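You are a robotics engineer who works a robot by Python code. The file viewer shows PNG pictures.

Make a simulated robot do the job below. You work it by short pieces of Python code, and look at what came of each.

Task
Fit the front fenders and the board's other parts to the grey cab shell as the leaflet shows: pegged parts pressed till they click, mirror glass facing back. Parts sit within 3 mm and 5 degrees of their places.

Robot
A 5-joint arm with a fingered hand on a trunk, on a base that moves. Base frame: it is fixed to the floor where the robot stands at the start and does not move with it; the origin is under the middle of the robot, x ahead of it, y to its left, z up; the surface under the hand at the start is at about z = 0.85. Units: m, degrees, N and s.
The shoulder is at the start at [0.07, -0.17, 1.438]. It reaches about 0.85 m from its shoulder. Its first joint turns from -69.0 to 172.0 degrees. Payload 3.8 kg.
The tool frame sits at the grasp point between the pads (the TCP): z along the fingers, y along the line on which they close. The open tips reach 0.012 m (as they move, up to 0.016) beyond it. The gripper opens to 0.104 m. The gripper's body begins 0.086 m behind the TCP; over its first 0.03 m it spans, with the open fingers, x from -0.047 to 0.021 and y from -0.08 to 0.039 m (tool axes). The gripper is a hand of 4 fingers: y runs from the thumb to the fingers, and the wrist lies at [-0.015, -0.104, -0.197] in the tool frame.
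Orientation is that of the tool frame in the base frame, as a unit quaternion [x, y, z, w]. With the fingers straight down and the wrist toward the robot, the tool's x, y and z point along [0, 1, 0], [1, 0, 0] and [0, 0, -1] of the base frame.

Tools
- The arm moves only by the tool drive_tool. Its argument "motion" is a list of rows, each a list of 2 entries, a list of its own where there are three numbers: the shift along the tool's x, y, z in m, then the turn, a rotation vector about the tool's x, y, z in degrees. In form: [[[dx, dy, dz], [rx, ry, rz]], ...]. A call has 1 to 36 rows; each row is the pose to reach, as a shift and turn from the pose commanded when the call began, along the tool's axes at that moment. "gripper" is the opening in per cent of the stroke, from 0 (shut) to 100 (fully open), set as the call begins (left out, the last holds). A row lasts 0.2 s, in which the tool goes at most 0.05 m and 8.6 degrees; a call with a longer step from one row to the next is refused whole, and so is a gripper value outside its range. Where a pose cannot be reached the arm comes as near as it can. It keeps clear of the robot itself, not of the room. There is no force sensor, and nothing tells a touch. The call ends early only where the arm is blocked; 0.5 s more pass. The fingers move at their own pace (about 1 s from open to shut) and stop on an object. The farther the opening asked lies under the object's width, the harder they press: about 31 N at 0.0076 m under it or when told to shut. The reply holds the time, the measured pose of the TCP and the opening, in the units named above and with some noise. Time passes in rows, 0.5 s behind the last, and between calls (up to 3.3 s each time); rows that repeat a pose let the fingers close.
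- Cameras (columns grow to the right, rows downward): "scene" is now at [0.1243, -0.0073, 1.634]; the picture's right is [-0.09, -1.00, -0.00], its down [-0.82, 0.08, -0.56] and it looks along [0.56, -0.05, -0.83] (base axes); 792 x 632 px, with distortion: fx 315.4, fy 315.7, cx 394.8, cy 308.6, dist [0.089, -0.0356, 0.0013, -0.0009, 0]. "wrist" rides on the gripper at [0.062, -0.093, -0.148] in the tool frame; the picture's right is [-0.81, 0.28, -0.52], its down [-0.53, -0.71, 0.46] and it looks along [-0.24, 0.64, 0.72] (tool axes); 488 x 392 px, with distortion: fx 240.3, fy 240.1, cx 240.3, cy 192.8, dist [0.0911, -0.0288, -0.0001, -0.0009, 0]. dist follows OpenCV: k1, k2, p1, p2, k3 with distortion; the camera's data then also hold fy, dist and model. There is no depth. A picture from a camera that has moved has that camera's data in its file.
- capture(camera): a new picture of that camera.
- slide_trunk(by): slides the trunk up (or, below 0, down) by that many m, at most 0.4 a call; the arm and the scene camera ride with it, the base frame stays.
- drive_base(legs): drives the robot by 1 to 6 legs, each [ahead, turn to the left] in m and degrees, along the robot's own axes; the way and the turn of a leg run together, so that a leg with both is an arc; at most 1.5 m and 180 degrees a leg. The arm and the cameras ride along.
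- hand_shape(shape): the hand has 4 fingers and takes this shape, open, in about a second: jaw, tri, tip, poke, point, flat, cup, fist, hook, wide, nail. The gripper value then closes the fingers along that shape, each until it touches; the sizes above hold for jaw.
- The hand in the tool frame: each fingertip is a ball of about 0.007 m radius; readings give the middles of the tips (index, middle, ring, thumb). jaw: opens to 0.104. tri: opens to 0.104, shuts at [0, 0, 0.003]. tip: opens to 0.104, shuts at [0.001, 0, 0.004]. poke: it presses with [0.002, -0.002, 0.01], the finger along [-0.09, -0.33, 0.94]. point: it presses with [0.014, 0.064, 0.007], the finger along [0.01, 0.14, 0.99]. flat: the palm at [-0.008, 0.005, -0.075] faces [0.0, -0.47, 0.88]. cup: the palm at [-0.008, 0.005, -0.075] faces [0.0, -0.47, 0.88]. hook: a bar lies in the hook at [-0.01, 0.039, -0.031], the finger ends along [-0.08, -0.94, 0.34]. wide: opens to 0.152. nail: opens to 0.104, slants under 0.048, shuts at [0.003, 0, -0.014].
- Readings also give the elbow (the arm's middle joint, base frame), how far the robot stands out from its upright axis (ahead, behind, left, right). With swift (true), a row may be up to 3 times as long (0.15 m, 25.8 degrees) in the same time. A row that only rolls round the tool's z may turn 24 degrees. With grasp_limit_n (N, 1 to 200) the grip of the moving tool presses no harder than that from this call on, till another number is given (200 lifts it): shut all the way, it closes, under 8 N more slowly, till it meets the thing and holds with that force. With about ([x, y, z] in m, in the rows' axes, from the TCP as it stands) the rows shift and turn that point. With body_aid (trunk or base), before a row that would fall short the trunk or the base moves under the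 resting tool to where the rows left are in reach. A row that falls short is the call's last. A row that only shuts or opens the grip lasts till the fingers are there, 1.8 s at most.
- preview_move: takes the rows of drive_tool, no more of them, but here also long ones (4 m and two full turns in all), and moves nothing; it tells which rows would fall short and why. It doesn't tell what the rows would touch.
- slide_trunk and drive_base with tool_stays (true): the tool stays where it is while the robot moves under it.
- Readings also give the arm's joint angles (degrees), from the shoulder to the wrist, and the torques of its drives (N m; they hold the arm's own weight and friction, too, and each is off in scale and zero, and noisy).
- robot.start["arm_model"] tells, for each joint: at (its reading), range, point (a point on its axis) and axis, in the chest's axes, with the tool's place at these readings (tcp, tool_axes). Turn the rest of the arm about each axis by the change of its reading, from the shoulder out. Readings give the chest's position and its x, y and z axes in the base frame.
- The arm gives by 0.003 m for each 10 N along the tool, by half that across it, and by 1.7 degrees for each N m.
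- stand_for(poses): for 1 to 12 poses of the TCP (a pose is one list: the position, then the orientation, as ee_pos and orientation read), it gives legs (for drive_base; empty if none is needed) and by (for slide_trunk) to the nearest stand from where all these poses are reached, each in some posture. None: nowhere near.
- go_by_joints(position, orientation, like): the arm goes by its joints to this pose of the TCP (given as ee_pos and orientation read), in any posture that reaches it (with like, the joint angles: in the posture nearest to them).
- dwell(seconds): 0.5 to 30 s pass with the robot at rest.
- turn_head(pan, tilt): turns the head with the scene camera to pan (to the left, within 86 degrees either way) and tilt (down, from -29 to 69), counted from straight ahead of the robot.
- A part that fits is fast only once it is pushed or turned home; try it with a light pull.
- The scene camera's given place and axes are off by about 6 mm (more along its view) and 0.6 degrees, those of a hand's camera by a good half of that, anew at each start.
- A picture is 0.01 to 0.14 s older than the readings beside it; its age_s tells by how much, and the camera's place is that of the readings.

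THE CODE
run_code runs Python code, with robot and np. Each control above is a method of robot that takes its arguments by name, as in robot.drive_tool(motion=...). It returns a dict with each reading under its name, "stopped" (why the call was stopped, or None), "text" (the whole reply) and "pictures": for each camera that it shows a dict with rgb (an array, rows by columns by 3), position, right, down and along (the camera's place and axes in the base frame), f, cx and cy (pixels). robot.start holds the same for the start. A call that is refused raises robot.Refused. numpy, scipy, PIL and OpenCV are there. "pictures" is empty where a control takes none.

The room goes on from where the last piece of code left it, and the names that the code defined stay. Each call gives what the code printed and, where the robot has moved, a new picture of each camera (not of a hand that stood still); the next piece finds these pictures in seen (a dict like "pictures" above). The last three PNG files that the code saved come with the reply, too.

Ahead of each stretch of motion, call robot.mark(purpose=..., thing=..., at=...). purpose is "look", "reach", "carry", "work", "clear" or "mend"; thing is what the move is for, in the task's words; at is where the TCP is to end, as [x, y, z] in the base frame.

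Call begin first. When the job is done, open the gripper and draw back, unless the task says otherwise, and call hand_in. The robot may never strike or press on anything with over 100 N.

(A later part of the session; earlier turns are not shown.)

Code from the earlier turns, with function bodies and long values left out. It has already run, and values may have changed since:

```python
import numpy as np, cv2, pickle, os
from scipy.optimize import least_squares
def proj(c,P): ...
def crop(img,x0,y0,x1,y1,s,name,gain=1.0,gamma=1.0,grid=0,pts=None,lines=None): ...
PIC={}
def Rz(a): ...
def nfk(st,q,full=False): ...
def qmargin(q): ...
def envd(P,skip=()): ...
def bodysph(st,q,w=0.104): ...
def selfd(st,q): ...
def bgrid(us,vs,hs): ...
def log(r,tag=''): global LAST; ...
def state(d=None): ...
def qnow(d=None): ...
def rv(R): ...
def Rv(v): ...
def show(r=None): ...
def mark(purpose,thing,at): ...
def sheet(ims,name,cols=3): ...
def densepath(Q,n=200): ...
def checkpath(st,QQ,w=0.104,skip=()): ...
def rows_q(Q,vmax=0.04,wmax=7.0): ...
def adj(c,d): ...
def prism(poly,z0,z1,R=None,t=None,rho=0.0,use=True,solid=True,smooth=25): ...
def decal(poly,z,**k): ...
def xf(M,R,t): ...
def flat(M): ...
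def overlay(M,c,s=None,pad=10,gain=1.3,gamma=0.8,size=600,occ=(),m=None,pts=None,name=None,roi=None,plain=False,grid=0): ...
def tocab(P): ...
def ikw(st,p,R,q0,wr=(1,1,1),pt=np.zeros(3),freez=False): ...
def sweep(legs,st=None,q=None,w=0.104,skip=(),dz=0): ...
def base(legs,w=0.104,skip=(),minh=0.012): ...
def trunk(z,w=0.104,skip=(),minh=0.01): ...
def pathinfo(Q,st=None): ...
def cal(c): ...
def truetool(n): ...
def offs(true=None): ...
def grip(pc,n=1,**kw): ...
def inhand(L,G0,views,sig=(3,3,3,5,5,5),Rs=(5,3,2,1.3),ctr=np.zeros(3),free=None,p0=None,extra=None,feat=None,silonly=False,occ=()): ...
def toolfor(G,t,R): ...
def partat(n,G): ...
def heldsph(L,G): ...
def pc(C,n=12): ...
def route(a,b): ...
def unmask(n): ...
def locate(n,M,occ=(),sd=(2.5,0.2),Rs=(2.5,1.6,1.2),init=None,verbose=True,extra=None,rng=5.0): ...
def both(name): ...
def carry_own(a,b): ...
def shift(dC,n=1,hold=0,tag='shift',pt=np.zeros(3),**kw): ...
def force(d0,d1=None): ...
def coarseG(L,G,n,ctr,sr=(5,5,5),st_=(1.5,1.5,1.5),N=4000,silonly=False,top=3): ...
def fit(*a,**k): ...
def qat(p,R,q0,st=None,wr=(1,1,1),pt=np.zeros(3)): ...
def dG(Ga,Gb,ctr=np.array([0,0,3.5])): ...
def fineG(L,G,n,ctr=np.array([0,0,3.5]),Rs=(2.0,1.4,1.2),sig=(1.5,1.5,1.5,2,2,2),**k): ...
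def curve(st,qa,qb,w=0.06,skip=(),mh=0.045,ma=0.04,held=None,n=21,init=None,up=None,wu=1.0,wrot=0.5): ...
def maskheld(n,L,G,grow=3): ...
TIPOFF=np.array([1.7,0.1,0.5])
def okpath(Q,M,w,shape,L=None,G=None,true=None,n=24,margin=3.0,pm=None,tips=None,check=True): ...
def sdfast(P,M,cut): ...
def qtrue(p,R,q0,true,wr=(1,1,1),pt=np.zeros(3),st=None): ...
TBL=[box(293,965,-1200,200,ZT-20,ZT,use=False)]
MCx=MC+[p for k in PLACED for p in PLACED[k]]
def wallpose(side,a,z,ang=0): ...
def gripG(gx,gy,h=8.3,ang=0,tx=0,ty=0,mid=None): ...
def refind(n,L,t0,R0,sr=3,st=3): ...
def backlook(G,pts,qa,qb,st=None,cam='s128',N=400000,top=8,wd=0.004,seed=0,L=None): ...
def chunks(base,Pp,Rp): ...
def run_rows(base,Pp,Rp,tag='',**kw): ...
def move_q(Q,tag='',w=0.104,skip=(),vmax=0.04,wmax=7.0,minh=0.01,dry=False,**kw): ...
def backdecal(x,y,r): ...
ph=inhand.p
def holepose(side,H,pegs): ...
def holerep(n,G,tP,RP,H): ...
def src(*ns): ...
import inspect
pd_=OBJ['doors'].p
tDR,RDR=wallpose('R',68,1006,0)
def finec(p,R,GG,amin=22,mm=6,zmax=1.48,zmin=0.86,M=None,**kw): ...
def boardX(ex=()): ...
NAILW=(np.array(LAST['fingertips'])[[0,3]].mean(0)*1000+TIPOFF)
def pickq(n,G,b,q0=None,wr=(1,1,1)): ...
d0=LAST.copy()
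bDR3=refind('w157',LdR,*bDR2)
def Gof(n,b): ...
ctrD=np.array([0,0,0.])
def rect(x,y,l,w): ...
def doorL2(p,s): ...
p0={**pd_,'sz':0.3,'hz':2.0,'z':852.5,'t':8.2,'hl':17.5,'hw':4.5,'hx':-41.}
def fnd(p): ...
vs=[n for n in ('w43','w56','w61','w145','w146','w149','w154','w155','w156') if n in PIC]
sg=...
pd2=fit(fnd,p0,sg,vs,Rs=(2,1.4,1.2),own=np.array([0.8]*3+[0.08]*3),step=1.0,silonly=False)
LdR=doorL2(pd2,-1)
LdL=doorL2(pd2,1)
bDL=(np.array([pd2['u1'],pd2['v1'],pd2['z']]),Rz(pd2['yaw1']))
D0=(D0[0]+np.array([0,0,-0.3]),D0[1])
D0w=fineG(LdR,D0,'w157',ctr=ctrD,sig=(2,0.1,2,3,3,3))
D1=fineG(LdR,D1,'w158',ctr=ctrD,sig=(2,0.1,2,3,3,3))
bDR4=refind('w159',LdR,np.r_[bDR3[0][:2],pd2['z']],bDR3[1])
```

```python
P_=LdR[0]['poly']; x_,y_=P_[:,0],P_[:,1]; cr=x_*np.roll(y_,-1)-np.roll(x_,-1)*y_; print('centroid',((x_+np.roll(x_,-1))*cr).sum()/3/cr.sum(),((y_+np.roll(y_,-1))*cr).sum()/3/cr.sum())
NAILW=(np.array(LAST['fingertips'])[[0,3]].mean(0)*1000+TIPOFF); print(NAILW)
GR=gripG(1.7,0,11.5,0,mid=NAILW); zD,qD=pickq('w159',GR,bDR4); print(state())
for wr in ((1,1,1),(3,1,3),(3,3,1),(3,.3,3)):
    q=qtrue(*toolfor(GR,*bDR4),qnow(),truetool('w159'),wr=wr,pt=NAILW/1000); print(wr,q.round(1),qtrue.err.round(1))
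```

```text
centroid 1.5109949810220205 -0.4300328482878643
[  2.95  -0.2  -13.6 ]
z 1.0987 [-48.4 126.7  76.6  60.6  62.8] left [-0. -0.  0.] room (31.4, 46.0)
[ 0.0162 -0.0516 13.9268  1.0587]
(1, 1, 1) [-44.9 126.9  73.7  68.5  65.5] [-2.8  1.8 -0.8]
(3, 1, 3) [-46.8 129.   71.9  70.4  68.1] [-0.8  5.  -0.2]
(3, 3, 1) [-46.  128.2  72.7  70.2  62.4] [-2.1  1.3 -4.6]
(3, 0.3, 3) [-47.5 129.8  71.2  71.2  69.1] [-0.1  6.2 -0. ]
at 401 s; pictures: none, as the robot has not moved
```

```python
tr0=truetool('w159'); st,q0_,dp,dR=offs(tr0)
r=log(robot.slide_trunk(by=float(zD-state()[3])),'up')
p,R=toolfor(GR,*bDR4); Q=[ikw(state(),p-dp+np.array([0,0,h]),dR.T@R,qD,(1,1,1),NAILW/1000) for h in (0.018,0.008,0.0005)]
d0=LAST.copy(); move_q(Q,'over middle',w=0.05,skip=('cab','parts','table'),vmax=0.015); print(force(d0))
both('160'); PIC['w160']['own']=carry_own('w159','w160'); locate('w160',boardX(('doors',))+xf(LdL,bDL[1],bDL[0])+xf(LdR,bDR4[1],bDR4[0]),init=PIC['w160']['own'],rng=2); bDR5=refind('w160',LdR,*bDR4)
```

```text
[5] rows {'hand': 0.155, 'at': 0.0, 'arm': -0.004, 'self': 0.261, 'qm': 17.7} every row is in reach
Traceback (most recent call last):
  File "code368", line 4, in <module>
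    d0=LAST.copy(); move_q(Q,'over middle',w=0.05,skip=('cab','parts','table'),vmax=0.015); print(force(d0))
                    ~~~~~~^^^^^^^^^^^^^^^^^^^^^^^^^^^^^^^^^^^^^^^^^^^^^^^^^^^^^^^^^^^^^^^^
AssertionError
at 402 s; pictures: scene, wrist
```

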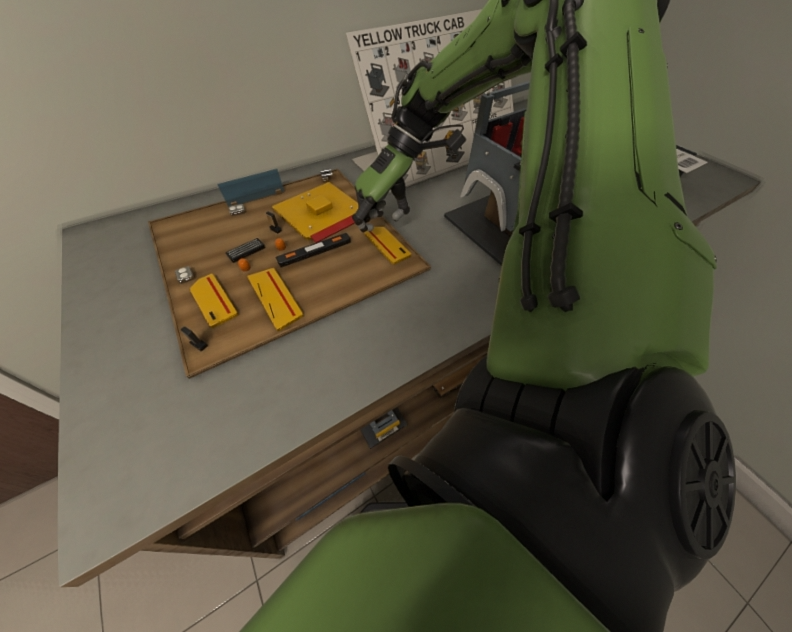

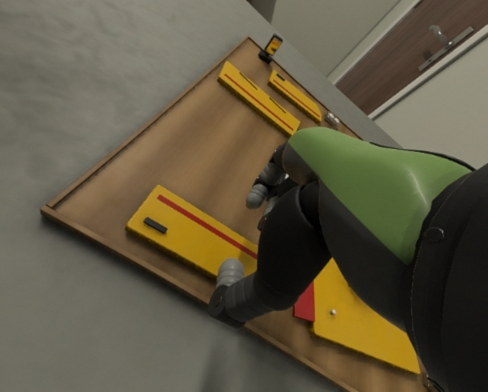

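```python
src('checkpath')
def armfine(st,QQ):
    QQ=np.atleast_2d(QQ); S=np.broadcast_to(st,(len(QQ),4)) if np.ndim(st)==1 else st; hp,hr,ap,ar=bodysph(S,np.broadcast_to(QQ,(len(S),5)),0.04)
    return float(min(((sdfast(ap.reshape(-1,3)*1000,MCx,140).reshape(len(S),-1))/1000-ar).min(),(envd(ap,('cab',))-ar).min()))
def move_q(Q,tag='',w=0.104,skip=(),vmax=0.04,wmax=7.0,minh=0.01,dry=False,**kw):
    base,Pp,Rp,QQ=rows_q(Q,vmax,wmax); ck=checkpath(state(),QQ,w,skip); ch=list(chunks(base,Pp,Rp)); ck['arm']=round(armfine(state(),densepath([qnow()]+list(QQ),40)),3)
    pv=robot.preview_move(motion=ch[0])['text'].split('\n')[0]
    print([len(c) for c in ch],'rows',ck,pv)
    if dry: return
    assert ck['hand']>minh and ck['arm']>0.015 and 'every row' in pv
    r=run_rows(base,Pp,Rp,tag,**kw); show(); return r
d0=LAST.copy(); move_q(Q,'over middle',w=0.05,skip=('cab','parts','table'),vmax=0.015); print(force(d0))
both('160'); PIC['w160']['own']=carry_own('w159','w160'); locate('w160',boardX(('doors',))+xf(LdL,bDL[1],bDL[0])+xf(LdR,bDR4[1],bDR4[0]),init=PIC['w160']['own'],rng=2); bDR5=refind('w160',LdR,*bDR4)
```

```text
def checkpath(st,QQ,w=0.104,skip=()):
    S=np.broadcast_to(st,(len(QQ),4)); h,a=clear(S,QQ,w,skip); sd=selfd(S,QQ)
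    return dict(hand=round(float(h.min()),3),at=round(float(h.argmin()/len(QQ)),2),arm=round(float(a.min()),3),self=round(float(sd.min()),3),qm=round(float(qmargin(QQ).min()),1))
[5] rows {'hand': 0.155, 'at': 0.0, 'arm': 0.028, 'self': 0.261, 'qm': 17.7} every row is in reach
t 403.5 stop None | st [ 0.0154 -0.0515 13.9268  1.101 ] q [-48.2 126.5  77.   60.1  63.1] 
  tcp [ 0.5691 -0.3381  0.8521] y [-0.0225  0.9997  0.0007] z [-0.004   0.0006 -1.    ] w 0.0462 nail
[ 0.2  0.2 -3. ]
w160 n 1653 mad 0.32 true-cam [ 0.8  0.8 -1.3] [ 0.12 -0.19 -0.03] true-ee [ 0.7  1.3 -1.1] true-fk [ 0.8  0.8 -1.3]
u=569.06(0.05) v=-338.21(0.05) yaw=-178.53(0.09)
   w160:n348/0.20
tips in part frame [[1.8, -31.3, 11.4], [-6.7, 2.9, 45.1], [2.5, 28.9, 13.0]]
at 404 s; pictures: scene, wrist
```

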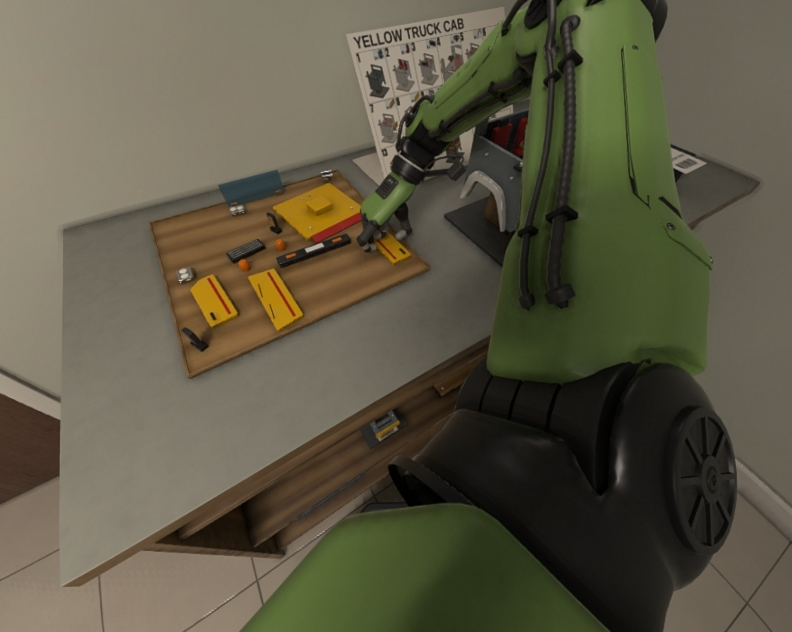

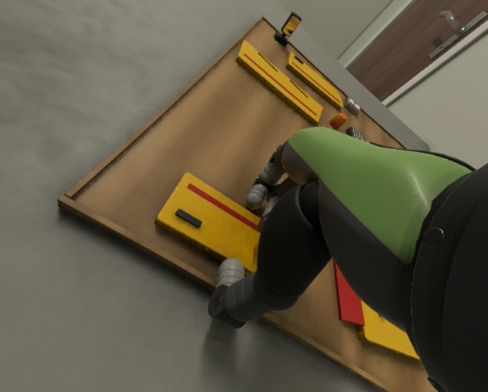

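```python
mark('carry','right door',tDR/1000)
r=grip(0,1,grasp_limit_n=5); r=grip(0,1,grasp_limit_n=12)
both('161'); PIC['w161']['own']=carry_own('w160','w161'); unmask('w161'); bDR6=refind('w161',LdR,*bDR5); D0=Gof('w161',bDR6); print(D0[0])
r=log(robot.slide_trunk(by=0.03),'up'); print(r['stopped'],(np.array(LAST['fingertips'])*1000).round(1)[[0,3]].tolist())
both('162'); PIC['w162']['own']=carry_own('w160','w162'); unmask('w162')
D0w=fineG(LdR,D0,'w161',ctr=ctrD,sig=(2,0.1,2,3,3,3))
D1=coarseG(LdR,D0w,'w162',ctrD,(3,3,3),(1,0.2,1)); D1=fineG(LdR,D1,'w162',ctr=ctrD,sig=(2,0.1,2,3,3,3)); dG(D0,D1,ctrD)
sheet([overlay(xf(LdR,*partat(n,G)[::-1]),n,size=750,gain=1.4,roi=(135,150,275,290)) for n,G in (('w161',D0w),('w162',D1))],'/workdir/a.png',2)
```

```text
grip None 0.0396 [[0.0005, 0.0268, -0.014], [-0.0088, -0.0023, -0.0518], [-0.025, -0.0078, -0.0611], [0.0011, -0.0278, -0.0143]]
grip None 0.0394 [[0.0005, 0.0268, -0.014], [-0.0076, -0.0025, -0.0561], [-0.0253, -0.0055, -0.0639], [0.0011, -0.0278, -0.0143]]
u=568.79(0.04) v=-336.45(0.05) yaw=-178.67(0.09)
   w161:n343/0.18
tips in part frame [[1.0, -26.9, 12.9], [-7.3, 2.4, 55.0], [1.6, 27.7, 13.2]]
[ 1.1411 -0.0364 -0.612 ]
None [[1.8, 26.7, -13.2], [1.7, -28.3, -13.5]]
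tx=-0.02(0.04) ty=-0.01(0.10) tz=-0.04(0.14) rx=0.09(0.15) ry=-0.23(0.20) rz=0.10(0.12)
   w161:n516/0.20
   change in hand: at ctr [-0. -0. -0.] deg [ 0.1 -0.2  0.1]
tx=-0.34(0.06) ty=-0.10(0.09) tz=-0.32(0.15) rx=0.85(0.17) ry=-0.19(0.27) rz=0.04(0.17)
   w162:n476/0.16
   change in hand: at ctr [-0.3 -0.1 -0.3] deg [ 0.8 -0.2  0. ]
   change in hand: at ctr [-0.1 -0.2 -0.1] deg [ 0.6 -2.2 -0.7]
at 406 s; pictures: scene, wrist, a.png
```

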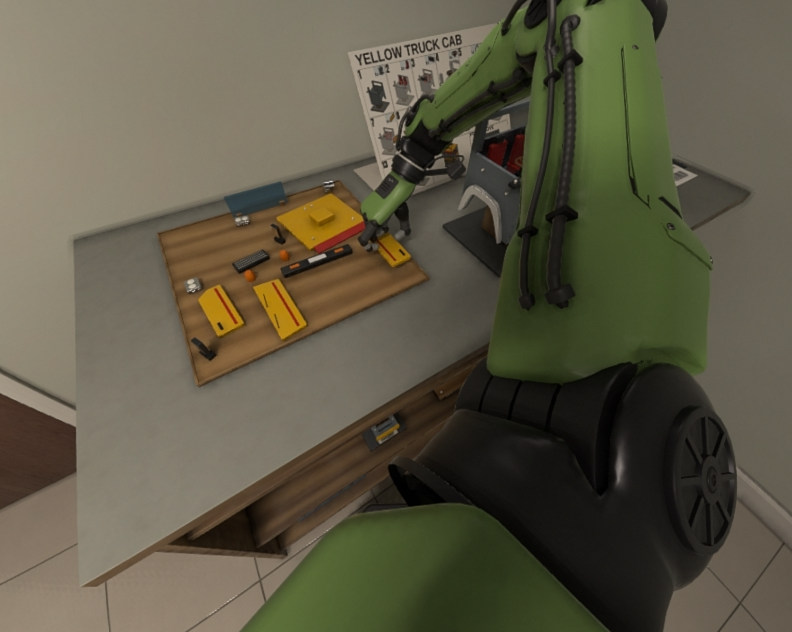

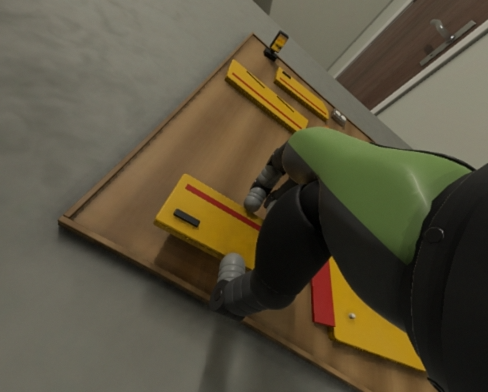

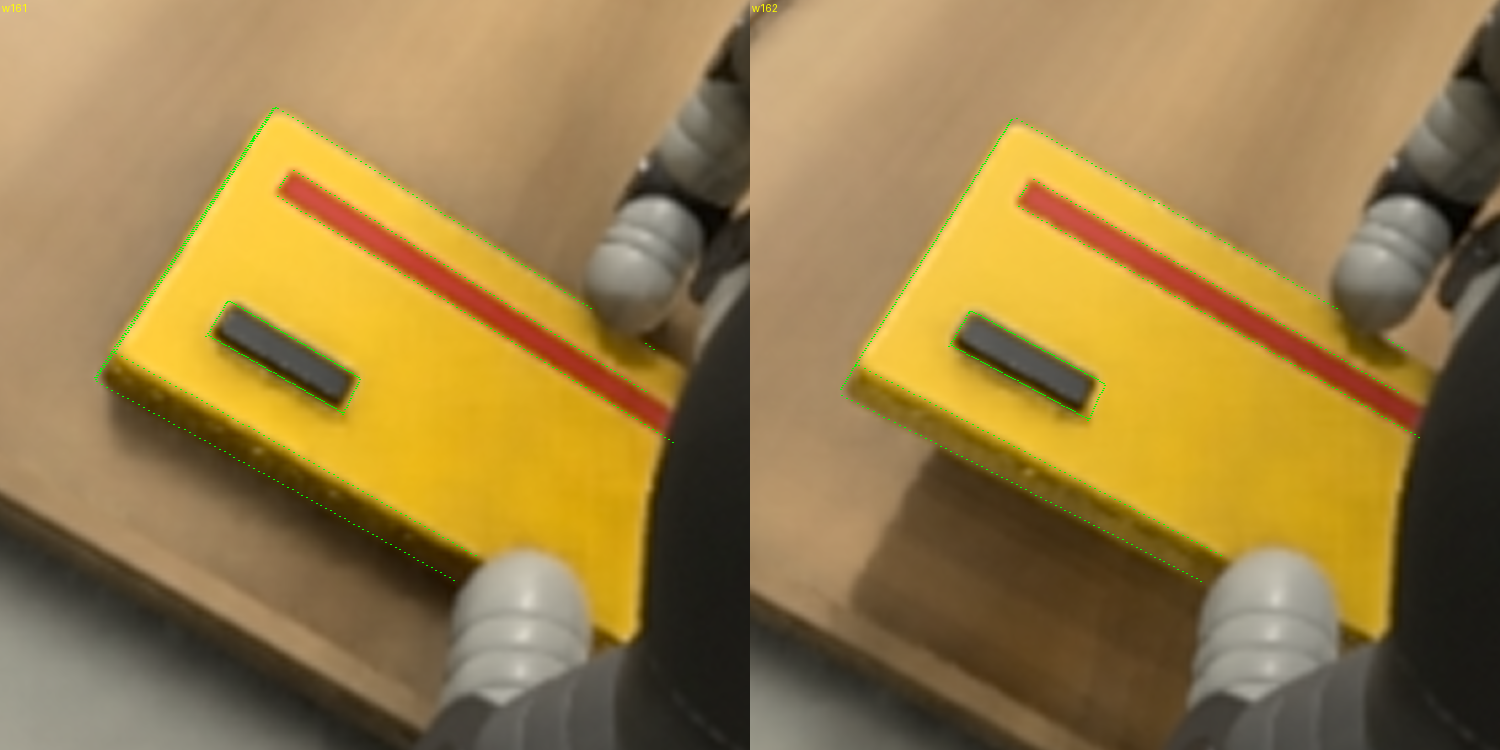

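```python
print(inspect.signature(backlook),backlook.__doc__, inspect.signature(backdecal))
cS=cal('s162'); st=state()
def backview(q,G,st=None,pts=np.array([[0,0,0.],[-58,0,0],[58,0,0]])):
    st=state() if st is None else st; p,R=nfk(st,q); P=p*1000+(pts@G[1].T+G[0])@R.T; n=-(R@G[1])[:,2]; c=cal(LASTS); dz=np.array([0,0,st[3]-state(PIC[LASTS]['read'])[3]])
    v=(c['position']+dz)*1000-P[0]; return dict(d=round(float(np.linalg.norm(v))),ang=round(float(np.degrees(np.arccos(v@n/np.linalg.norm(v))))),uv=proj(c,P/1000-dz).round().tolist(),p=(P[0]).round().tolist())
LASTS='s162'
Bs=finec(*toolfor(D1,tDR,RDR),bgrid((0.017,-0.02),np.arange(-0.44,-0.25,0.02),np.arange(-4,14,1.)),zmin=0.95); Bs=Bs[np.argsort(np.linalg.norm(Bs[:,9:12],axis=1))]; pc(Bs[::3],8)
for q in ([16,103,108,83,-84],[10,110,110,80,-80],[0,115,115,80,-90],[0,115,115,90,-80],[-10,120,120,85,-90],[10,110,120,70,-85]): print(q,backview(q,D1),round(float(selfd(st,np.array(q,float))),3))
```

```text
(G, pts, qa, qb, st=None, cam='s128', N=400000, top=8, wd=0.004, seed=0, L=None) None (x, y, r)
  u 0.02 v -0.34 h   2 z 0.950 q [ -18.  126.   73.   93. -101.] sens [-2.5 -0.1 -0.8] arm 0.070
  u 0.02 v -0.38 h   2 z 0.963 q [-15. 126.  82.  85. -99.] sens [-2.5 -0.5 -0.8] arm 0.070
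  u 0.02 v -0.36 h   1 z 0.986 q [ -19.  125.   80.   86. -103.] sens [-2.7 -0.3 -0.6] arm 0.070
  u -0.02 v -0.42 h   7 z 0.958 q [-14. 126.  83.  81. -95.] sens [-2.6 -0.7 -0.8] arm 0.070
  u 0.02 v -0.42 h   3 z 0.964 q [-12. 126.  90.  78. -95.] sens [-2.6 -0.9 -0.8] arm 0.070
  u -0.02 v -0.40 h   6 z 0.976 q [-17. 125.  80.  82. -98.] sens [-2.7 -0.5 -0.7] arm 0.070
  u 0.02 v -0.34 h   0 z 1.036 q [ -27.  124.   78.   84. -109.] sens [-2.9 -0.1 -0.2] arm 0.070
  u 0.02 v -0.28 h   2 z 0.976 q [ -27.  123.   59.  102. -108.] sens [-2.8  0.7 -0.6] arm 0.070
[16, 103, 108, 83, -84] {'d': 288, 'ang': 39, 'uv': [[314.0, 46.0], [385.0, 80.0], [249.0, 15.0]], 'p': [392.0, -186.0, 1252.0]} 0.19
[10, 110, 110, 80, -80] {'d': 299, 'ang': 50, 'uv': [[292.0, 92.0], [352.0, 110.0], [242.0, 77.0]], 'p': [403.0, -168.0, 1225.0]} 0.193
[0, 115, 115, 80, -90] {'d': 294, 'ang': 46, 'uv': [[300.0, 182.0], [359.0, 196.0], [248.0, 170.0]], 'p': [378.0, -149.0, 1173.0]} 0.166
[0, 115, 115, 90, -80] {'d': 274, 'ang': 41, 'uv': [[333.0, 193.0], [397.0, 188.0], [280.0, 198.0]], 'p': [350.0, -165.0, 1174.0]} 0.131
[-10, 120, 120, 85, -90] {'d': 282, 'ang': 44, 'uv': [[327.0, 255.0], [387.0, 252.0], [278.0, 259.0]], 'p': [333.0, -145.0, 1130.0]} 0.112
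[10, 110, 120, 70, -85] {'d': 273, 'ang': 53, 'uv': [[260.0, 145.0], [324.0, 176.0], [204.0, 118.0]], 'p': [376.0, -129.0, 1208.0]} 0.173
at 406 s; pictures: none, as the robot has not moved
```

```python
qW=np.array([-22,125,77,87,-105.]); qa=qnow(); rng=np.random.default_rng(1); st=state()
X=np.array([-15,118,100,88,-70.])+rng.normal(size=(200000,5))*[18,10,18,14,25]; X=X[qmargin(X)>6]
S=np.broadcast_to(st,(len(X),4)); p,R=nfk(S,X); Pc=p*1000+R@D1[0]; nb=-(R@D1[1][:,2]); c=cal('s162'); v=c['position']*1000-Pc; d=np.linalg.norm(v,axis=1); cs=(v*nb).sum(1)/d; uv=proj(c,Pc/1000)
k=(cs>0.8)&(d<330)&(uv[:,0]<420)&(uv[:,0]>120)&(uv[:,1]>70)&(uv[:,1]<380); X,d,cs,uv=X[k],d[k],cs[k],uv[k]; k=selfd(np.broadcast_to(st,(len(X),4)),X)>0.09; X,d,cs,uv=X[k],d[k],cs[k],uv[k]
det=np.linalg.norm(X-qa,axis=1)+np.linalg.norm(X-qW,axis=1)-np.linalg.norm(qa-qW); sc=det+0.6*d/cs
for i in np.argsort(sc)[:6]: print(X[i].round(0),round(det[i]),backview(X[i],D1))
qB=X[np.argmin(sc)]
```

```text
[ 27. 112. 118.  94. -86.] 72 {'d': 187, 'ang': 18, 'uv': [[400.0, 93.0], [516.0, 128.0], [284.0, 57.0]], 'p': [279.0, -182.0, 1258.0]}
[ 17. 113. 119. 100. -81.] 61 {'d': 204, 'ang': 20, 'uv': [[410.0, 160.0], [517.0, 155.0], [318.0, 163.0]], 'p': [279.0, -190.0, 1224.0]}
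[ 25. 125. 114. 101. -75.] 62 {'d': 190, 'ang': 29, 'uv': [[414.0, 79.0], [546.0, 75.0], [313.0, 80.0]], 'p': [279.0, -190.0, 1262.0]}
[ 22. 114. 116.  98. -91.] 68 {'d': 198, 'ang': 16, 'uv': [[411.0, 113.0], [520.0, 136.0], [303.0, 87.0]], 'p': [282.0, -192.0, 1247.0]}
[ 26. 112. 116.  97. -71.] 64 {'d': 197, 'ang': 23, 'uv': [[403.0, 95.0], [523.0, 99.0], [304.0, 90.0]], 'p': [286.0, -189.0, 1254.0]}
[ 12. 127. 114. 106. -92.] 59 {'d': 206, 'ang': 23, 'uv': [[419.0, 134.0], [531.0, 119.0], [323.0, 145.0]], 'p': [282.0, -197.0, 1235.0]}
at 406 s; pictures: none, as the robot has not moved
```

```python
for q in ([14,116,116,92,-82],[12,115,118,92,-82],[12,114,117,94,-80],[10,116,118,93,-80]): print(q,backview(q,D1),round(float(selfd(st,np.array(q,float))),3))
qB=np.array([12,114,117,94,-80.]); HD=heldsph(LdR,D1)
Q=curve(st,qnow(),qB,0.05,skip=(),held=HD,init=[(0,0,0,0,0),(10,0,10,0,0),(20,-10,0,0,0)])[1::2]; pathinfo(Q)
okpath(Q,boardX(('doors',))+xf(LdL,bDL[1],bDL[0])+MCx+TBL,40,'nail',LdR,D1,n=60,margin=15,pm=15,check=False)
move_q(Q,'door R up',w=0.05,skip=('cab','parts'),vmax=0.03,wmax=6,dry=True)
print([np.round(nfk(st,q)[0],3).tolist() for q in Q[::2]])
```

```text
[14, 116, 116, 92, -82] {'d': 227, 'ang': 32, 'uv': [[349.0, 138.0], [440.0, 146.0], [271.0, 131.0]], 'p': [319.0, -171.0, 1225.0]} 0.115
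[12, 115, 118, 92, -82] {'d': 225, 'ang': 31, 'uv': [[353.0, 165.0], [442.0, 168.0], [276.0, 161.0]], 'p': [312.0, -168.0, 1213.0]} 0.105
[12, 114, 117, 94, -80] {'d': 227, 'ang': 30, 'uv': [[361.0, 160.0], [451.0, 159.0], [285.0, 159.0]], 'p': [312.0, -175.0, 1214.0]} 0.107
[10, 116, 118, 93, -80] {'d': 229, 'ang': 33, 'uv': [[354.0, 175.0], [441.0, 172.0], [283.0, 176.0]], 'p': [312.0, -169.0, 1206.0]} 0.104
path len 0.445 direct 0.409 via [ 0.53 -0.24  1.08] [ 0.46 -0.2   1.11] [ 0.38 -0.18  1.18]
room {} qm 15.0
[29, 6] rows {'hand': 0.021, 'at': 0.0, 'arm': 0.035, 'self': 0.107, 'qm': 15.0} every row is in reach
[[0.576, -0.309, 0.933], [0.565, -0.267, 1.02], [0.54, -0.244, 1.068], [0.515, -0.229, 1.084], [0.491, -0.215, 1.092], [0.464, -0.2, 1.109], [0.433, -0.188, 1.139], [0.398, -0.18, 1.17], [0.361, -0.175, 1.194], [0.327, -0.174, 1.209]]
at 406 s; pictures: scene, wrist
```

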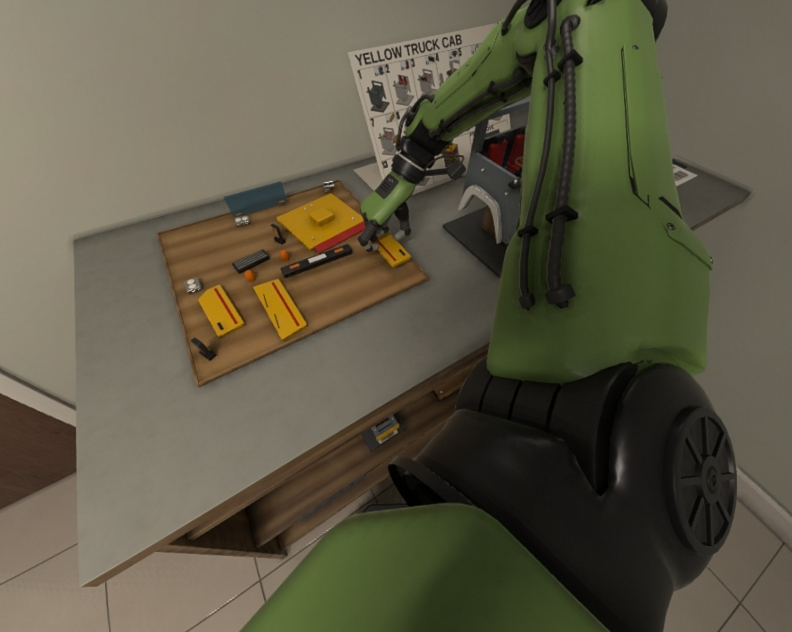

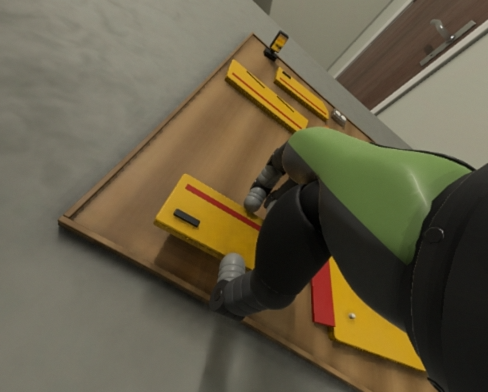

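```python
move_q(Q,'door R up',w=0.05,skip=('cab','parts'),vmax=0.03,wmax=6)
both('163'); print((np.array(LAST['fingertips'])*1000).round(1)[[0,3]].tolist())
crop(cal('s163'),260,100,470,230,6,None,1.2,0.8).save('/workdir/a.png')
```

```text
[29, 6] rows {'hand': 0.021, 'at': 0.0, 'arm': 0.035, 'self': 0.107, 'qm': 15.0} every row is in reach
t 414.6 stop None | st [ 0.0156 -0.0515 13.9268  1.1316] q [ 11.2 114.6 117.2  93.6 -80.9] 
  tcp [ 0.3121 -0.1737  1.214 ] y [-0.2486  0.0233 -0.9683] z [-0.5785  0.7983  0.1677] w 0.0373 nail
[[1.8, 26.7, -13.2], [1.7, -28.3, -13.5]]
at 415 s; pictures: scene, wrist, a.png
```

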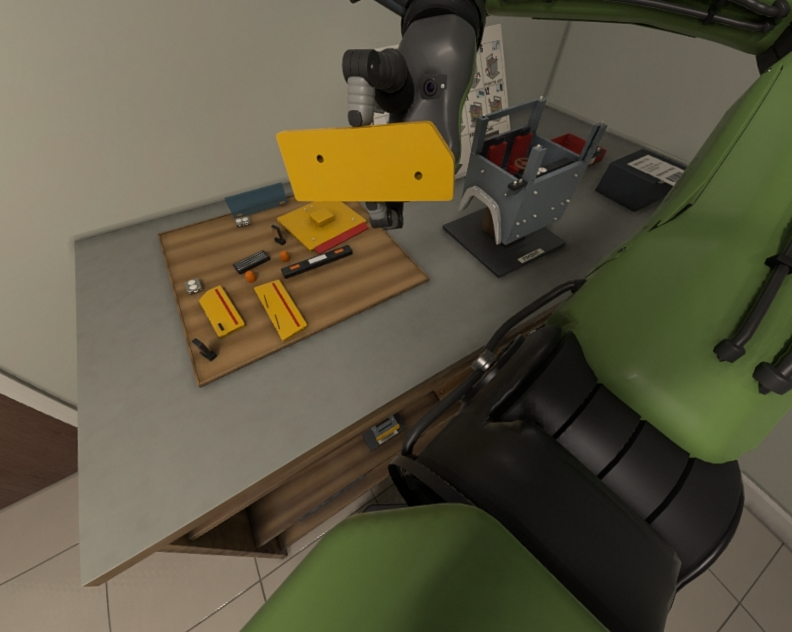

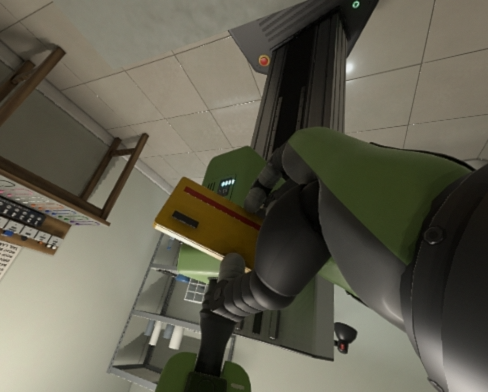

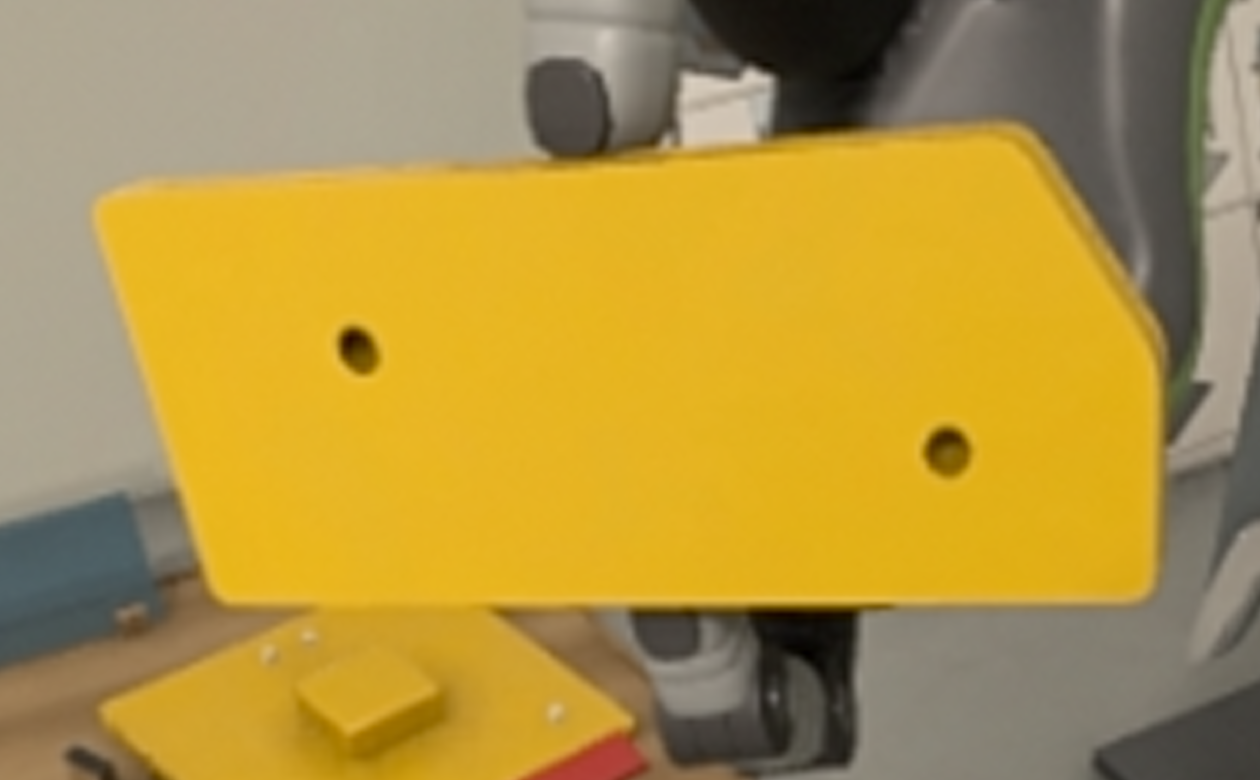

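```python
PIC['w163']['own']=np.zeros(6); unmask('w163')
D2=coarseG(LdR,D1,'w163',ctrD,(3,3,3),(1,0.2,1)); D2=fineG(LdR,D2,'w163',ctr=ctrD,sig=(2,0.1,2,3,3,3)); dG(D1,D2,ctrD)
PIC['s163']['mask'][:]=False
Ds=coarseG(LdR,D2,'s163',ctrD,(2,2,2),(2,2,2),silonly=True)
def Lh(p): return [prism(LdR[0]['poly'],0,pd2['t'],rho=0.6),backdecal(p['x1'],p['y1'],p['r']),backdecal(p['x2'],p['y2'],p['r'])]
Ds=inhand(LdR[:1],Ds,['s163'],sig=(3,3,3,3,3,3),Rs=(2.5,1.6,1.2),silonly=True)
t,R=partat('w163',Ds); c=cal('s163'); hs=[]
for px in ((260+358/6,100+350/6),(260+947/6,100+452/6)):
    Rc2=R; o=c['position']*1000; d=ray(c,np.array(px)) if 'ray' in globals() else None; d=np.ravel(d); s=((t-o)@R[:,2])/(d@R[:,2]); hs.append(((o+s*d-t)@R)[:2])
print(np.round(hs,2))
Ds=inhand(Lh,Ds,['s163'],sig=(3,3,3,3,3,3),Rs=(1.8,1.4,1.2),free=dict(x1=2,y1=2,x2=2,y2=2,r=.5),p0=dict(x1=hs[0][0],y1=hs[0][1],x2=hs[1][0],y2=hs[1][1],r=2.55)); ph=inhand.p; dG(D2,Ds,ctrD)
overlay(xf(Lh(ph),*partat('w163',Ds)[::-1]),'s163',size=1300,gain=1.2).save('/workdir/a.png')
HDr=np.array([[ph['x1'],ph['y1']],[ph['x2'],ph['y2']]]); print(HDr,np.linalg.norm(HDr[0]-HDr[1]),np.degrees(np.arctan2(*(HDr[0]-HDr[1])[::-1])),np.hypot(65.7,12.2),np.degrees(np.arctan2(12.2,65.7)))
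```

```text
tx=-0.30(0.05) ty=0.07(0.09) tz=-0.03(0.16) rx=-2.20(0.22) ry=-1.66(0.34) rz=0.85(0.17)
   w163:n470/0.26
   change in hand: at ctr [-0.3  0.1 -0. ] deg [-2.2 -1.7  0.8]
   change in hand: at ctr [-0.5  0.1  0.1] deg [-2.1 -4.6  0.6]
tx=-0.54(0.08) ty=-0.80(0.05) tz=0.86(0.17) rx=2.01(0.31) ry=0.11(0.14) rz=-0.33(0.06)
   s163:n434/0.15
Traceback (most recent call last):
  File "code375", line 9, in <module>
    Rc2=R; o=c['position']*1000; d=ray(c,np.array(px)) if 'ray' in globals() else None; d=np.ravel(d); s=((t-o)@R[:,2])/(d@R[:,2]); hs.append(((o+s*d-t)@R)[:2])
                                                                                                                         ~^~~~~~~
ValueError: matmul: Input operand 1 has a mismatch in its core dimension 0, with gufunc signature (n?,k),(k,m?)->(n?,m?) (size 3 is different from 1)
at 415 s; pictures: none, as the robot has not moved
```

```python
def onplane(c,px,t,R):
    f=lambda x: proj(c,(t+R@np.r_[x,0])[None]/1000)[0]-px
    return least_squares(f,np.zeros(2)).x
t,R=partat('w163',Ds); c=cal('s163'); hs=[onplane(c,np.array(px),t,R) for px in ((260+358/6,100+350/6),(260+947/6,100+452/6))]
print(np.round(hs,2))
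Ds=inhand(Lh,Ds,['s163'],sig=(3,3,3,3,3,3),Rs=(1.8,1.4,1.2),free=dict(x1=2,y1=2,x2=2,y2=2,r=.5),p0=dict(x1=hs[0][0],y1=hs[0][1],x2=hs[1][0],y2=hs[1][1],r=2.55)); ph=inhand.p; dG(D2,Ds,ctrD); dG(D1,Ds,ctrD)
sheet([overlay(xf(Lh(ph),*partat('w163',Ds)[::-1]),'s163',size=1000,gain=1.2),overlay(xf(LdR,*partat('w163',D2)[::-1]),'w163',size=700,gain=2,roi=(135,150,275,290))],'/workdir/a.png',2)
HDr=np.array([[ph['x1'],ph['y1']],[ph['x2'],ph['y2']]]); print(HDr,np.linalg.norm(HDr[0]-HDr[1]),np.degrees(np.arctan2(*(HDr[0]-HDr[1])[::-1])),np.hypot(65.7,12.2),np.degrees(np.arctan2(12.2,65.7)))
```

```text
[[ 29.47   6.08]
 [-36.49  -5.85]]
tx=-0.25(0.07) ty=-0.19(0.04) tz=-0.20(0.16) rx=1.55(0.22) ry=-0.48(0.13) rz=0.03(0.04) x1=29.76(0.13) y1=5.82(0.11) x2=-36.18(0.11) y2=-5.99(0.10) r=2.56(0.05)
   s163:n624/0.22
   change in hand: at ctr [-1.7  2.3 -0.9] deg [3.8 1.1 0.3]
   change in hand: at ctr [-2.2  2.3 -0.8] deg [ 1.7 -3.6  0.8]
[[ 29.7568   5.8208]
 [-36.1817  -5.9861]] 66.98719713005701 10.151747827388789 66.8231247398683 10.519580013817512
at 415 s; pictures: a.png
```

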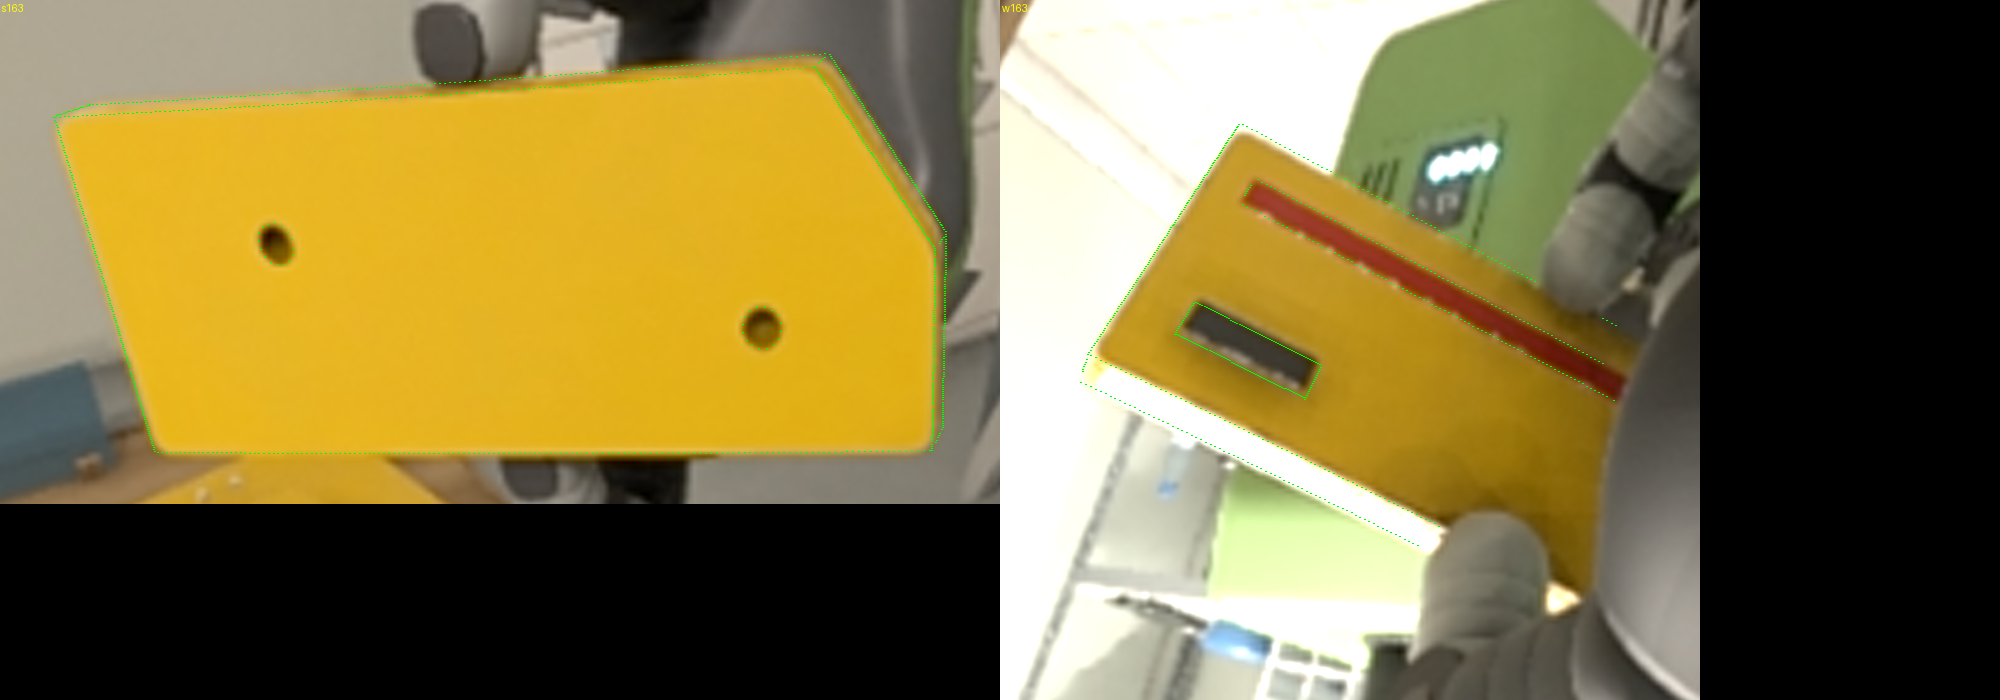

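```python
HDr=np.array([[29.6,5.95],[-36.3,-5.9]]); PGD=[(97.7,1010.7),(32.0,998.6)]
tDR,RDR=holepose('R',HDr,PGD); print(tocab(tDR),rv(wallpose('R',0,0)[1].T@RDR))
D3=(D2[0],Rv([1.0,0,0])@D2[1]); print(rv(D3[1]@np.diag([1,-1,-1.])))
for v in (-0.34,-0.38,-0.42):
  for h in (2,4,6,8,10,12,14):
    c=finec(*toolfor(D3,tDR,RDR),np.array([[0.016,v,h]]),zmin=0.9); pc(c)
```

```text
origin [  68.2  1004.64] angle 0.24
[  68.2001  -74.8866 1004.6391] [ 0.     -0.      0.2414]
[-0.3504 -7.0152 -0.0597]
  u 0.02 v -0.34 h   2 z 0.920 q [-12. 125.  74.  91. -95.] sens [-2.5 -0.  -1. ] arm 0.070
  u 0.02 v -0.34 h   2 z 1.183 q [ -41.  115.   83.   67. -121.] sens [-4.3  0.2  1.7] arm 0.070
  u 0.02 v -0.34 h   4 z 1.216 q [ -45.  111.   82.   66. -125.] sens [-4.8  0.4  2.5] arm 0.070
  u 0.02 v -0.34 h   6 z 1.242 q [ -48.  109.   80.   65. -127.] sens [-5.3  0.7  3.4] arm 0.070
  u 0.02 v -0.34 h   8 z 1.263 q [ -50.  106.   79.   65. -129.] sens [-6.   1.   4.4] arm 0.070
  u 0.02 v -0.34 h  10 z 1.282 q [ -52.  103.   77.   64. -131.] sens [-6.9  1.4  5.8] arm 0.070
  u 0.02 v -0.38 h   2 z 0.930 q [-10. 126.  83.  83. -92.] sens [-2.6 -0.5 -1. ] arm 0.070
  u 0.02 v -0.38 h   2 z 1.181 q [ -39.  116.   91.   60. -119.] sens [-4.3 -0.4  1.6] arm 0.070
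  u 0.02 v -0.38 h   4 z 1.217 q [ -43.  112.   90.   58. -123.] sens [-4.7 -0.3  2.4] arm 0.070
  u 0.02 v -0.38 h   6 z 1.245 q [ -46.  110.   89.   57. -126.] sens [-5.2 -0.2  3.3] arm 0.070
  u 0.02 v -0.38 h   8 z 1.267 q [ -48.  107.   87.   57. -128.] sens [-5.8 -0.1  4.4] arm 0.070
  u 0.02 v -0.38 h  10 z 1.287 q [ -51.  104.   85.   56. -130.] sens [-6.6  0.1  5.7] arm 0.070
  u 0.02 v -0.38 h  12 z 1.304 q [ -52.  101.   84.   56. -132.] sens [-7.8  0.3  7.6] arm 0.070
  u 0.02 v -0.42 h   2 z 0.958 q [-10. 126.  93.  73. -92.] sens [-2.8 -0.9 -0.9] arm 0.070
  u 0.02 v -0.42 h   2 z 1.161 q [ -34.  118.   99.   54. -115.] sens [-4.1 -1.1  1.3] arm 0.070
  u 0.02 v -0.42 h   4 z 0.908 q [ -4. 127.  89.  79. -87.] sens [-2.4 -0.8 -1.2] arm 0.070
  u 0.02 v -0.42 h   4 z 1.205 q [ -40.  114.   98.   52. -119.] sens [-4.5 -1.1  2.2] arm 0.070
  u 0.02 v -0.42 h   6 z 1.237 q [ -44.  111.   96.   50. -123.] sens [-5.  -1.1  3.1] arm 0.070
  u 0.02 v -0.42 h   8 z 1.262 q [ -46.  108.   95.   50. -126.] sens [-5.5 -1.1  4.1] arm 0.070
  u 0.02 v -0.42 h  10 z 1.283 q [ -49.  105.   93.   49. -128.] sens [-6.2 -1.1  5.3] arm 0.070
  u 0.02 v -0.42 h  12 z 1.301 q [ -51.  102.   92.   49. -130.] sens [-7.2 -1.1  7. ] arm 0.070
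at 415 s; pictures: none, as the robot has not moved
```

```python
stW=np.array([0.015,-0.36,2.]); legs=route(state(),stW)[0]; print(legs); s3=state().copy(); s3[3]=1.18; s=sweep(legs,st=s3,w=0.12); print(s); assert s['hand']>0.03 and s['arm']>0.03
mark('carry','right door',tDR/1000)
trunk(1.18,w=0.05); base(legs,w=0.05); show(); both('164')
PIC['w164']['own']=np.zeros(6); unmask('w164'); D4=coarseG(LdR,D3,'w164',ctrD,(1.5,4,1.5),(1,0.2,1)); D4=fineG(LdR,D4,'w164',ctr=ctrD,sig=(2,0.1,2,3,3,3)); dG(D3,D4,ctrD)
PIC['s164']['mask'][:]=False; Ds2=coarseG(LdR,Ds,'s164',ctrD,(2,3,2),(2,2,2),silonly=True); Ds2=inhand(Lh(ph),Ds2,['s164'],sig=(3,3,3,3,3,3),Rs=(1.8,1.4,1.2)); dG(Ds,Ds2,ctrD); print(rv(Ds2[1]@np.diag([1,-1,-1.])),rv(D4[1]@np.diag([1,-1,-1.])))
```

```text
[[0, np.float64(75.95300180809136)], [np.float64(-0.3084567314301381), 0], [0, np.float64(-87.87980265468433)]]
{'hand': 0.111, 'arm': 0.115, 'umax': 0.016, 'end': array([ 0.015, -0.36 ,  2.   ,  1.18 ])}
trunk None [ 0.0178 -0.0521 13.9268  1.1782]
{'hand': 0.117, 'arm': 0.113, 'umax': 0.018, 'end': array([ 0.0171, -0.3606,  2.    ,  1.1782])}
base None [ 0.0222 -0.3567  0.507   1.1792]
t 425.1 stop None | st [ 0.0222 -0.3567  0.507   1.1792] q [ 11.  114.7 117.1  93.6 -81. ] 
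  tcp [ 0.2805 -0.5444  1.2625] y [-0.2357  0.0794 -0.9686] z [-0.3764  0.9114  0.1663] w 0.0373 nail
tx=-0.08(0.05) ty=0.01(0.09) tz=-0.26(0.15) rx=-1.19(0.22) ry=-0.51(0.33) rz=0.14(0.17)
   w164:n475/0.23
   change in hand: at ctr [-0.1  0.  -0.3] deg [-1.2 -0.5  0.1]
   change in hand: at ctr [-0.6  0.  -0.5] deg [-1.2 -1.2 -0.4]
tx=-0.32(0.06) ty=-0.15(0.04) tz=0.34(0.15) rx=-0.85(0.22) ry=-0.63(0.14) rz=-0.32(0.05)
   s164:n633/0.31
   change in hand: at ctr [-2.1  0.  -0.4] deg [-0.5 -0.8 -0.3]
[ 1.9667 -6.7568 -0.1052] [-1.5646 -8.2193 -0.3578]
at 425 s; pictures: scene, wrist
```

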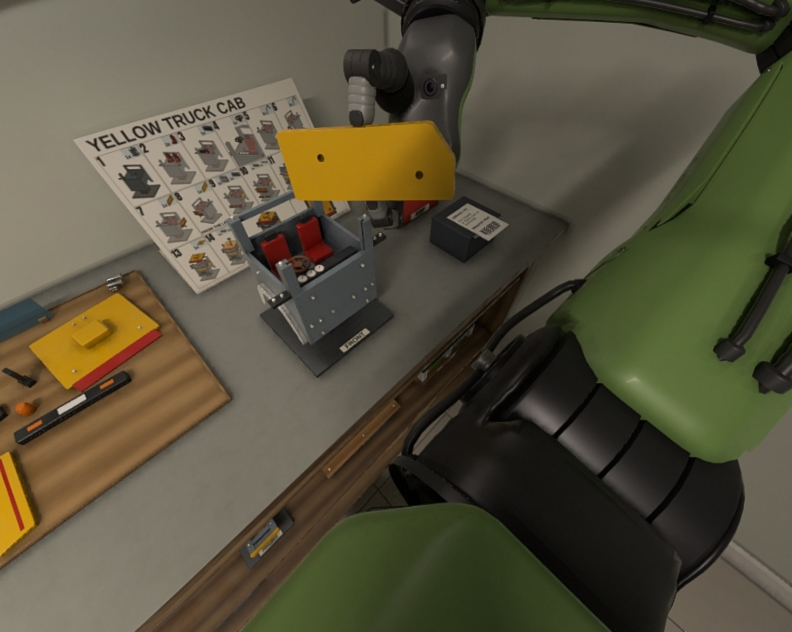

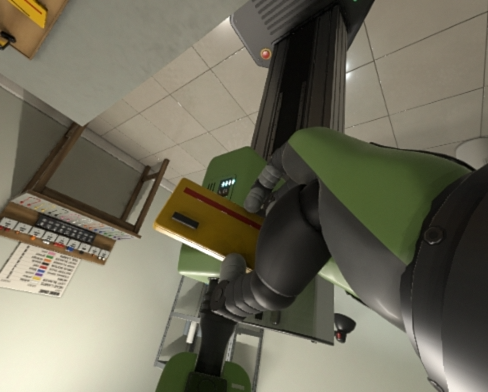

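```python
FLIP=np.diag([1,-1,-1.])
def setG(G,ty=None,rx=None):
    a=rv(G[1]@FLIP); t=G[0].copy()
    if rx is not None: a[0]=rx
    if ty is not None: t[1]=ty
    return t,Rv(a)@FLIP
D4=fineG(LdR,setG(D4,-0.2,0.5),'w164',ctr=ctrD,sig=(2,0.1,2,0.1,3,3)); print(D4[0],rv(D4[1]@FLIP))
C=finec(*toolfor(D4,tDR,RDR),state()[None,:3],zmin=0.9); pc(C); zW=C[-1,3]; qW=C[-1,4:9]; st=state().copy(); st[3]=zW
ptD=(D4[0]+D4[1]@np.r_[np.mean(HDr,0),0])/1000; qs=[]
for o in (65,25):
    p,R=toolfor(D4,tDR+RDR@np.array([0,0,o]),RDR); q,e=qat(p,R,qW,st,(1,1,3),ptD); qs.append(q); print(o,q.round(1),e.round(1))
Q=curve(st,qnow(),qs[0],0.05,held=heldsph(LdR,D4),mh=0.035)[1::2]+[(qs[0]+qs[1])/2,qs[1]]; print([np.round(nfk(st,q)[0],3).tolist() for q in Q[::2]])
```

```text
tx=0.07(0.05) ty=-0.16(0.09) tz=-0.28(0.15) rx=-0.12(0.09) ry=1.11(0.29) rz=-0.70(0.16)
   w164:n472/0.24
   change in hand: at ctr [ 0.1 -0.2 -0.3] deg [-0.1  1.1 -0.7]
[ 0.0452 -0.3597 -1.2466] [ 0.3238 -7.1107 -1.0509]
  u 0.02 v -0.36 h   1 z 0.943 q [-13. 126.  80.  86. -95.] sens [-2.6 -0.3 -0.9] arm 0.070
  u 0.02 v -0.36 h   1 z 1.171 q [ -39.  117.   88.   65. -119.] sens [-4.  -0.2  1.4] arm 0.070
65 [ -42.9  115.9   74.2   75.4 -121.8] [-1.   0.7 -0. ]
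25 [ -40.4  116.5   82.6   69.1 -120. ] [-0.  0. -0.]
[[0.301, -0.556, 1.251], [0.336, -0.581, 1.241], [0.365, -0.607, 1.229], [0.392, -0.635, 1.216], [0.418, -0.667, 1.201], [0.441, -0.703, 1.182], [0.461, -0.737, 1.155], [0.475, -0.76, 1.119], [0.485, -0.762, 1.076], [0.489, -0.745, 1.029], [0.488, -0.712, 1.004]]
at 425 s; pictures: none, as the robot has not moved
```

```python
st=state(); qs=[]
for o in (65,25):
    p,R=toolfor(D4,tDR+RDR@np.array([0,0,o]),RDR); q,e=qat(p,R,qW,st,(1,1,3),ptD); qs.append(q); print(o,q.round(1),e.round(1))
Q=curve(st,qnow(),qs[0],0.05,held=heldsph(LdR,D4),mh=0.035)[1::2]+[(qs[0]+qs[1])/2,qs[1]]
okpath(Q,MCx+TBL,40,'nail',LdR,D4,n=70,margin=8,pm=7)
move_q(Q,'door R to wall',w=0.04,skip=('cab',),vmax=0.03,wmax=6); both('165')
def partlook2(n,prev,L,G,tP,RP,H,M=None,sig=(2,0.1,2,0.1,3,3),co=((0.1,3,1.5),(1,0.1,1)),rng=3,new=True,gain=1.6,ctr=np.zeros(3),silonly=False,pad=25,locM=None):
    if new: both(n)
    w='w'+n; M=MCx if M is None else M; PIC[w]['own']=carry_own(prev,w); unmask(w)
    G1=coarseG(L,G,w,ctr,co[0],co[1],silonly=silonly,N=2000) if co else G
    G2=inhand(L,G1,[w],ctr=ctr,Rs=(1.8,1.4,1.2),sig=sig,silonly=silonly); dG(G,G2,ctr)
    maskheld(w,L,G2); locate(w,M if locM is None else locM,init=carry_own(prev,w),rng=rng); unmask(w); holerep(w,G2,tP,RP,H)
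    t,R=partat(w,G2); Mh=xf(L,R,t); uv=proj(cal(w),flat(Mh)[0]/1000); roi=(*np.maximum(uv.min(0)-pad,0).round(),*np.minimum(uv.max(0)+pad,[330,392]).round())
    overlay(M+Mh,w,size=800,gain=gain,roi=roi).save('/workdir/a.png')
    print('tips',(np.array(LAST['fingertips'])*1000).round(1)[[0,3]].tolist(),'G',G2[0].round(1),rv(G2[1]@FLIP).round(1)); return G2
D5=partlook2('165','w143',LdR,D4,tDR,RDR,HDr,new=False,rng=6,gain=2)
```

```text
65 [ -43.7  115.9   74.6   74.1 -122.2] [-1.6  1.1 -0.1]
25 [ -41.2  116.5   83.    67.8 -120.4] [-0.6  0.4 -0. ]
room {'index': (23.4, 1.0), 'part': (11.2, 1.0)} qm 16.9
[18] rows {'hand': 0.08, 'at': 0.89, 'arm': 0.07, 'self': 0.107, 'qm': 16.9} every row is in reach
t 429.0 stop None | st [ 0.0221 -0.3568  0.5668  1.1792] q [ -41.3  116.7   83.    67.9 -120.2] 
  tcp [ 0.4876 -0.692   1.0038] y [-0.0206 -0.0142 -0.9997] z [ 0.1394  0.9901 -0.0169] w 0.0373 nail
tx=-0.28(0.05) ty=-0.09(0.09) tz=-0.06(0.16) rx=-0.10(0.09) ry=-0.19(0.29) rz=0.17(0.15)
   w165:n470/0.20
   change in hand: at ctr [ 0.3 -0.1  0.2] deg [-0.1 -1.9  0.7]
w165 n 1548 mad 0.30 true-cam [-3.7 -1.6 -2.8] [-0.01 -0.01  0.02] true-ee [-3.3 -0.2 -2.3] true-fk [-3.7 -1.6 -2.8]
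w165 holes off their pegs (x,y,out): [[-3.2, -3.2, 24.4], [-3.4, -2.0, 26.4]] deg [-0.6  1.6 -1.1]
tips [[0.7, 26.3, -13.5], [0.8, -26.5, -14.7]] G [ 0.4 -0.4 -1. ] [ 0.3 -9.  -0.4]
at 429 s; pictures: scene, wrist, a.png
```

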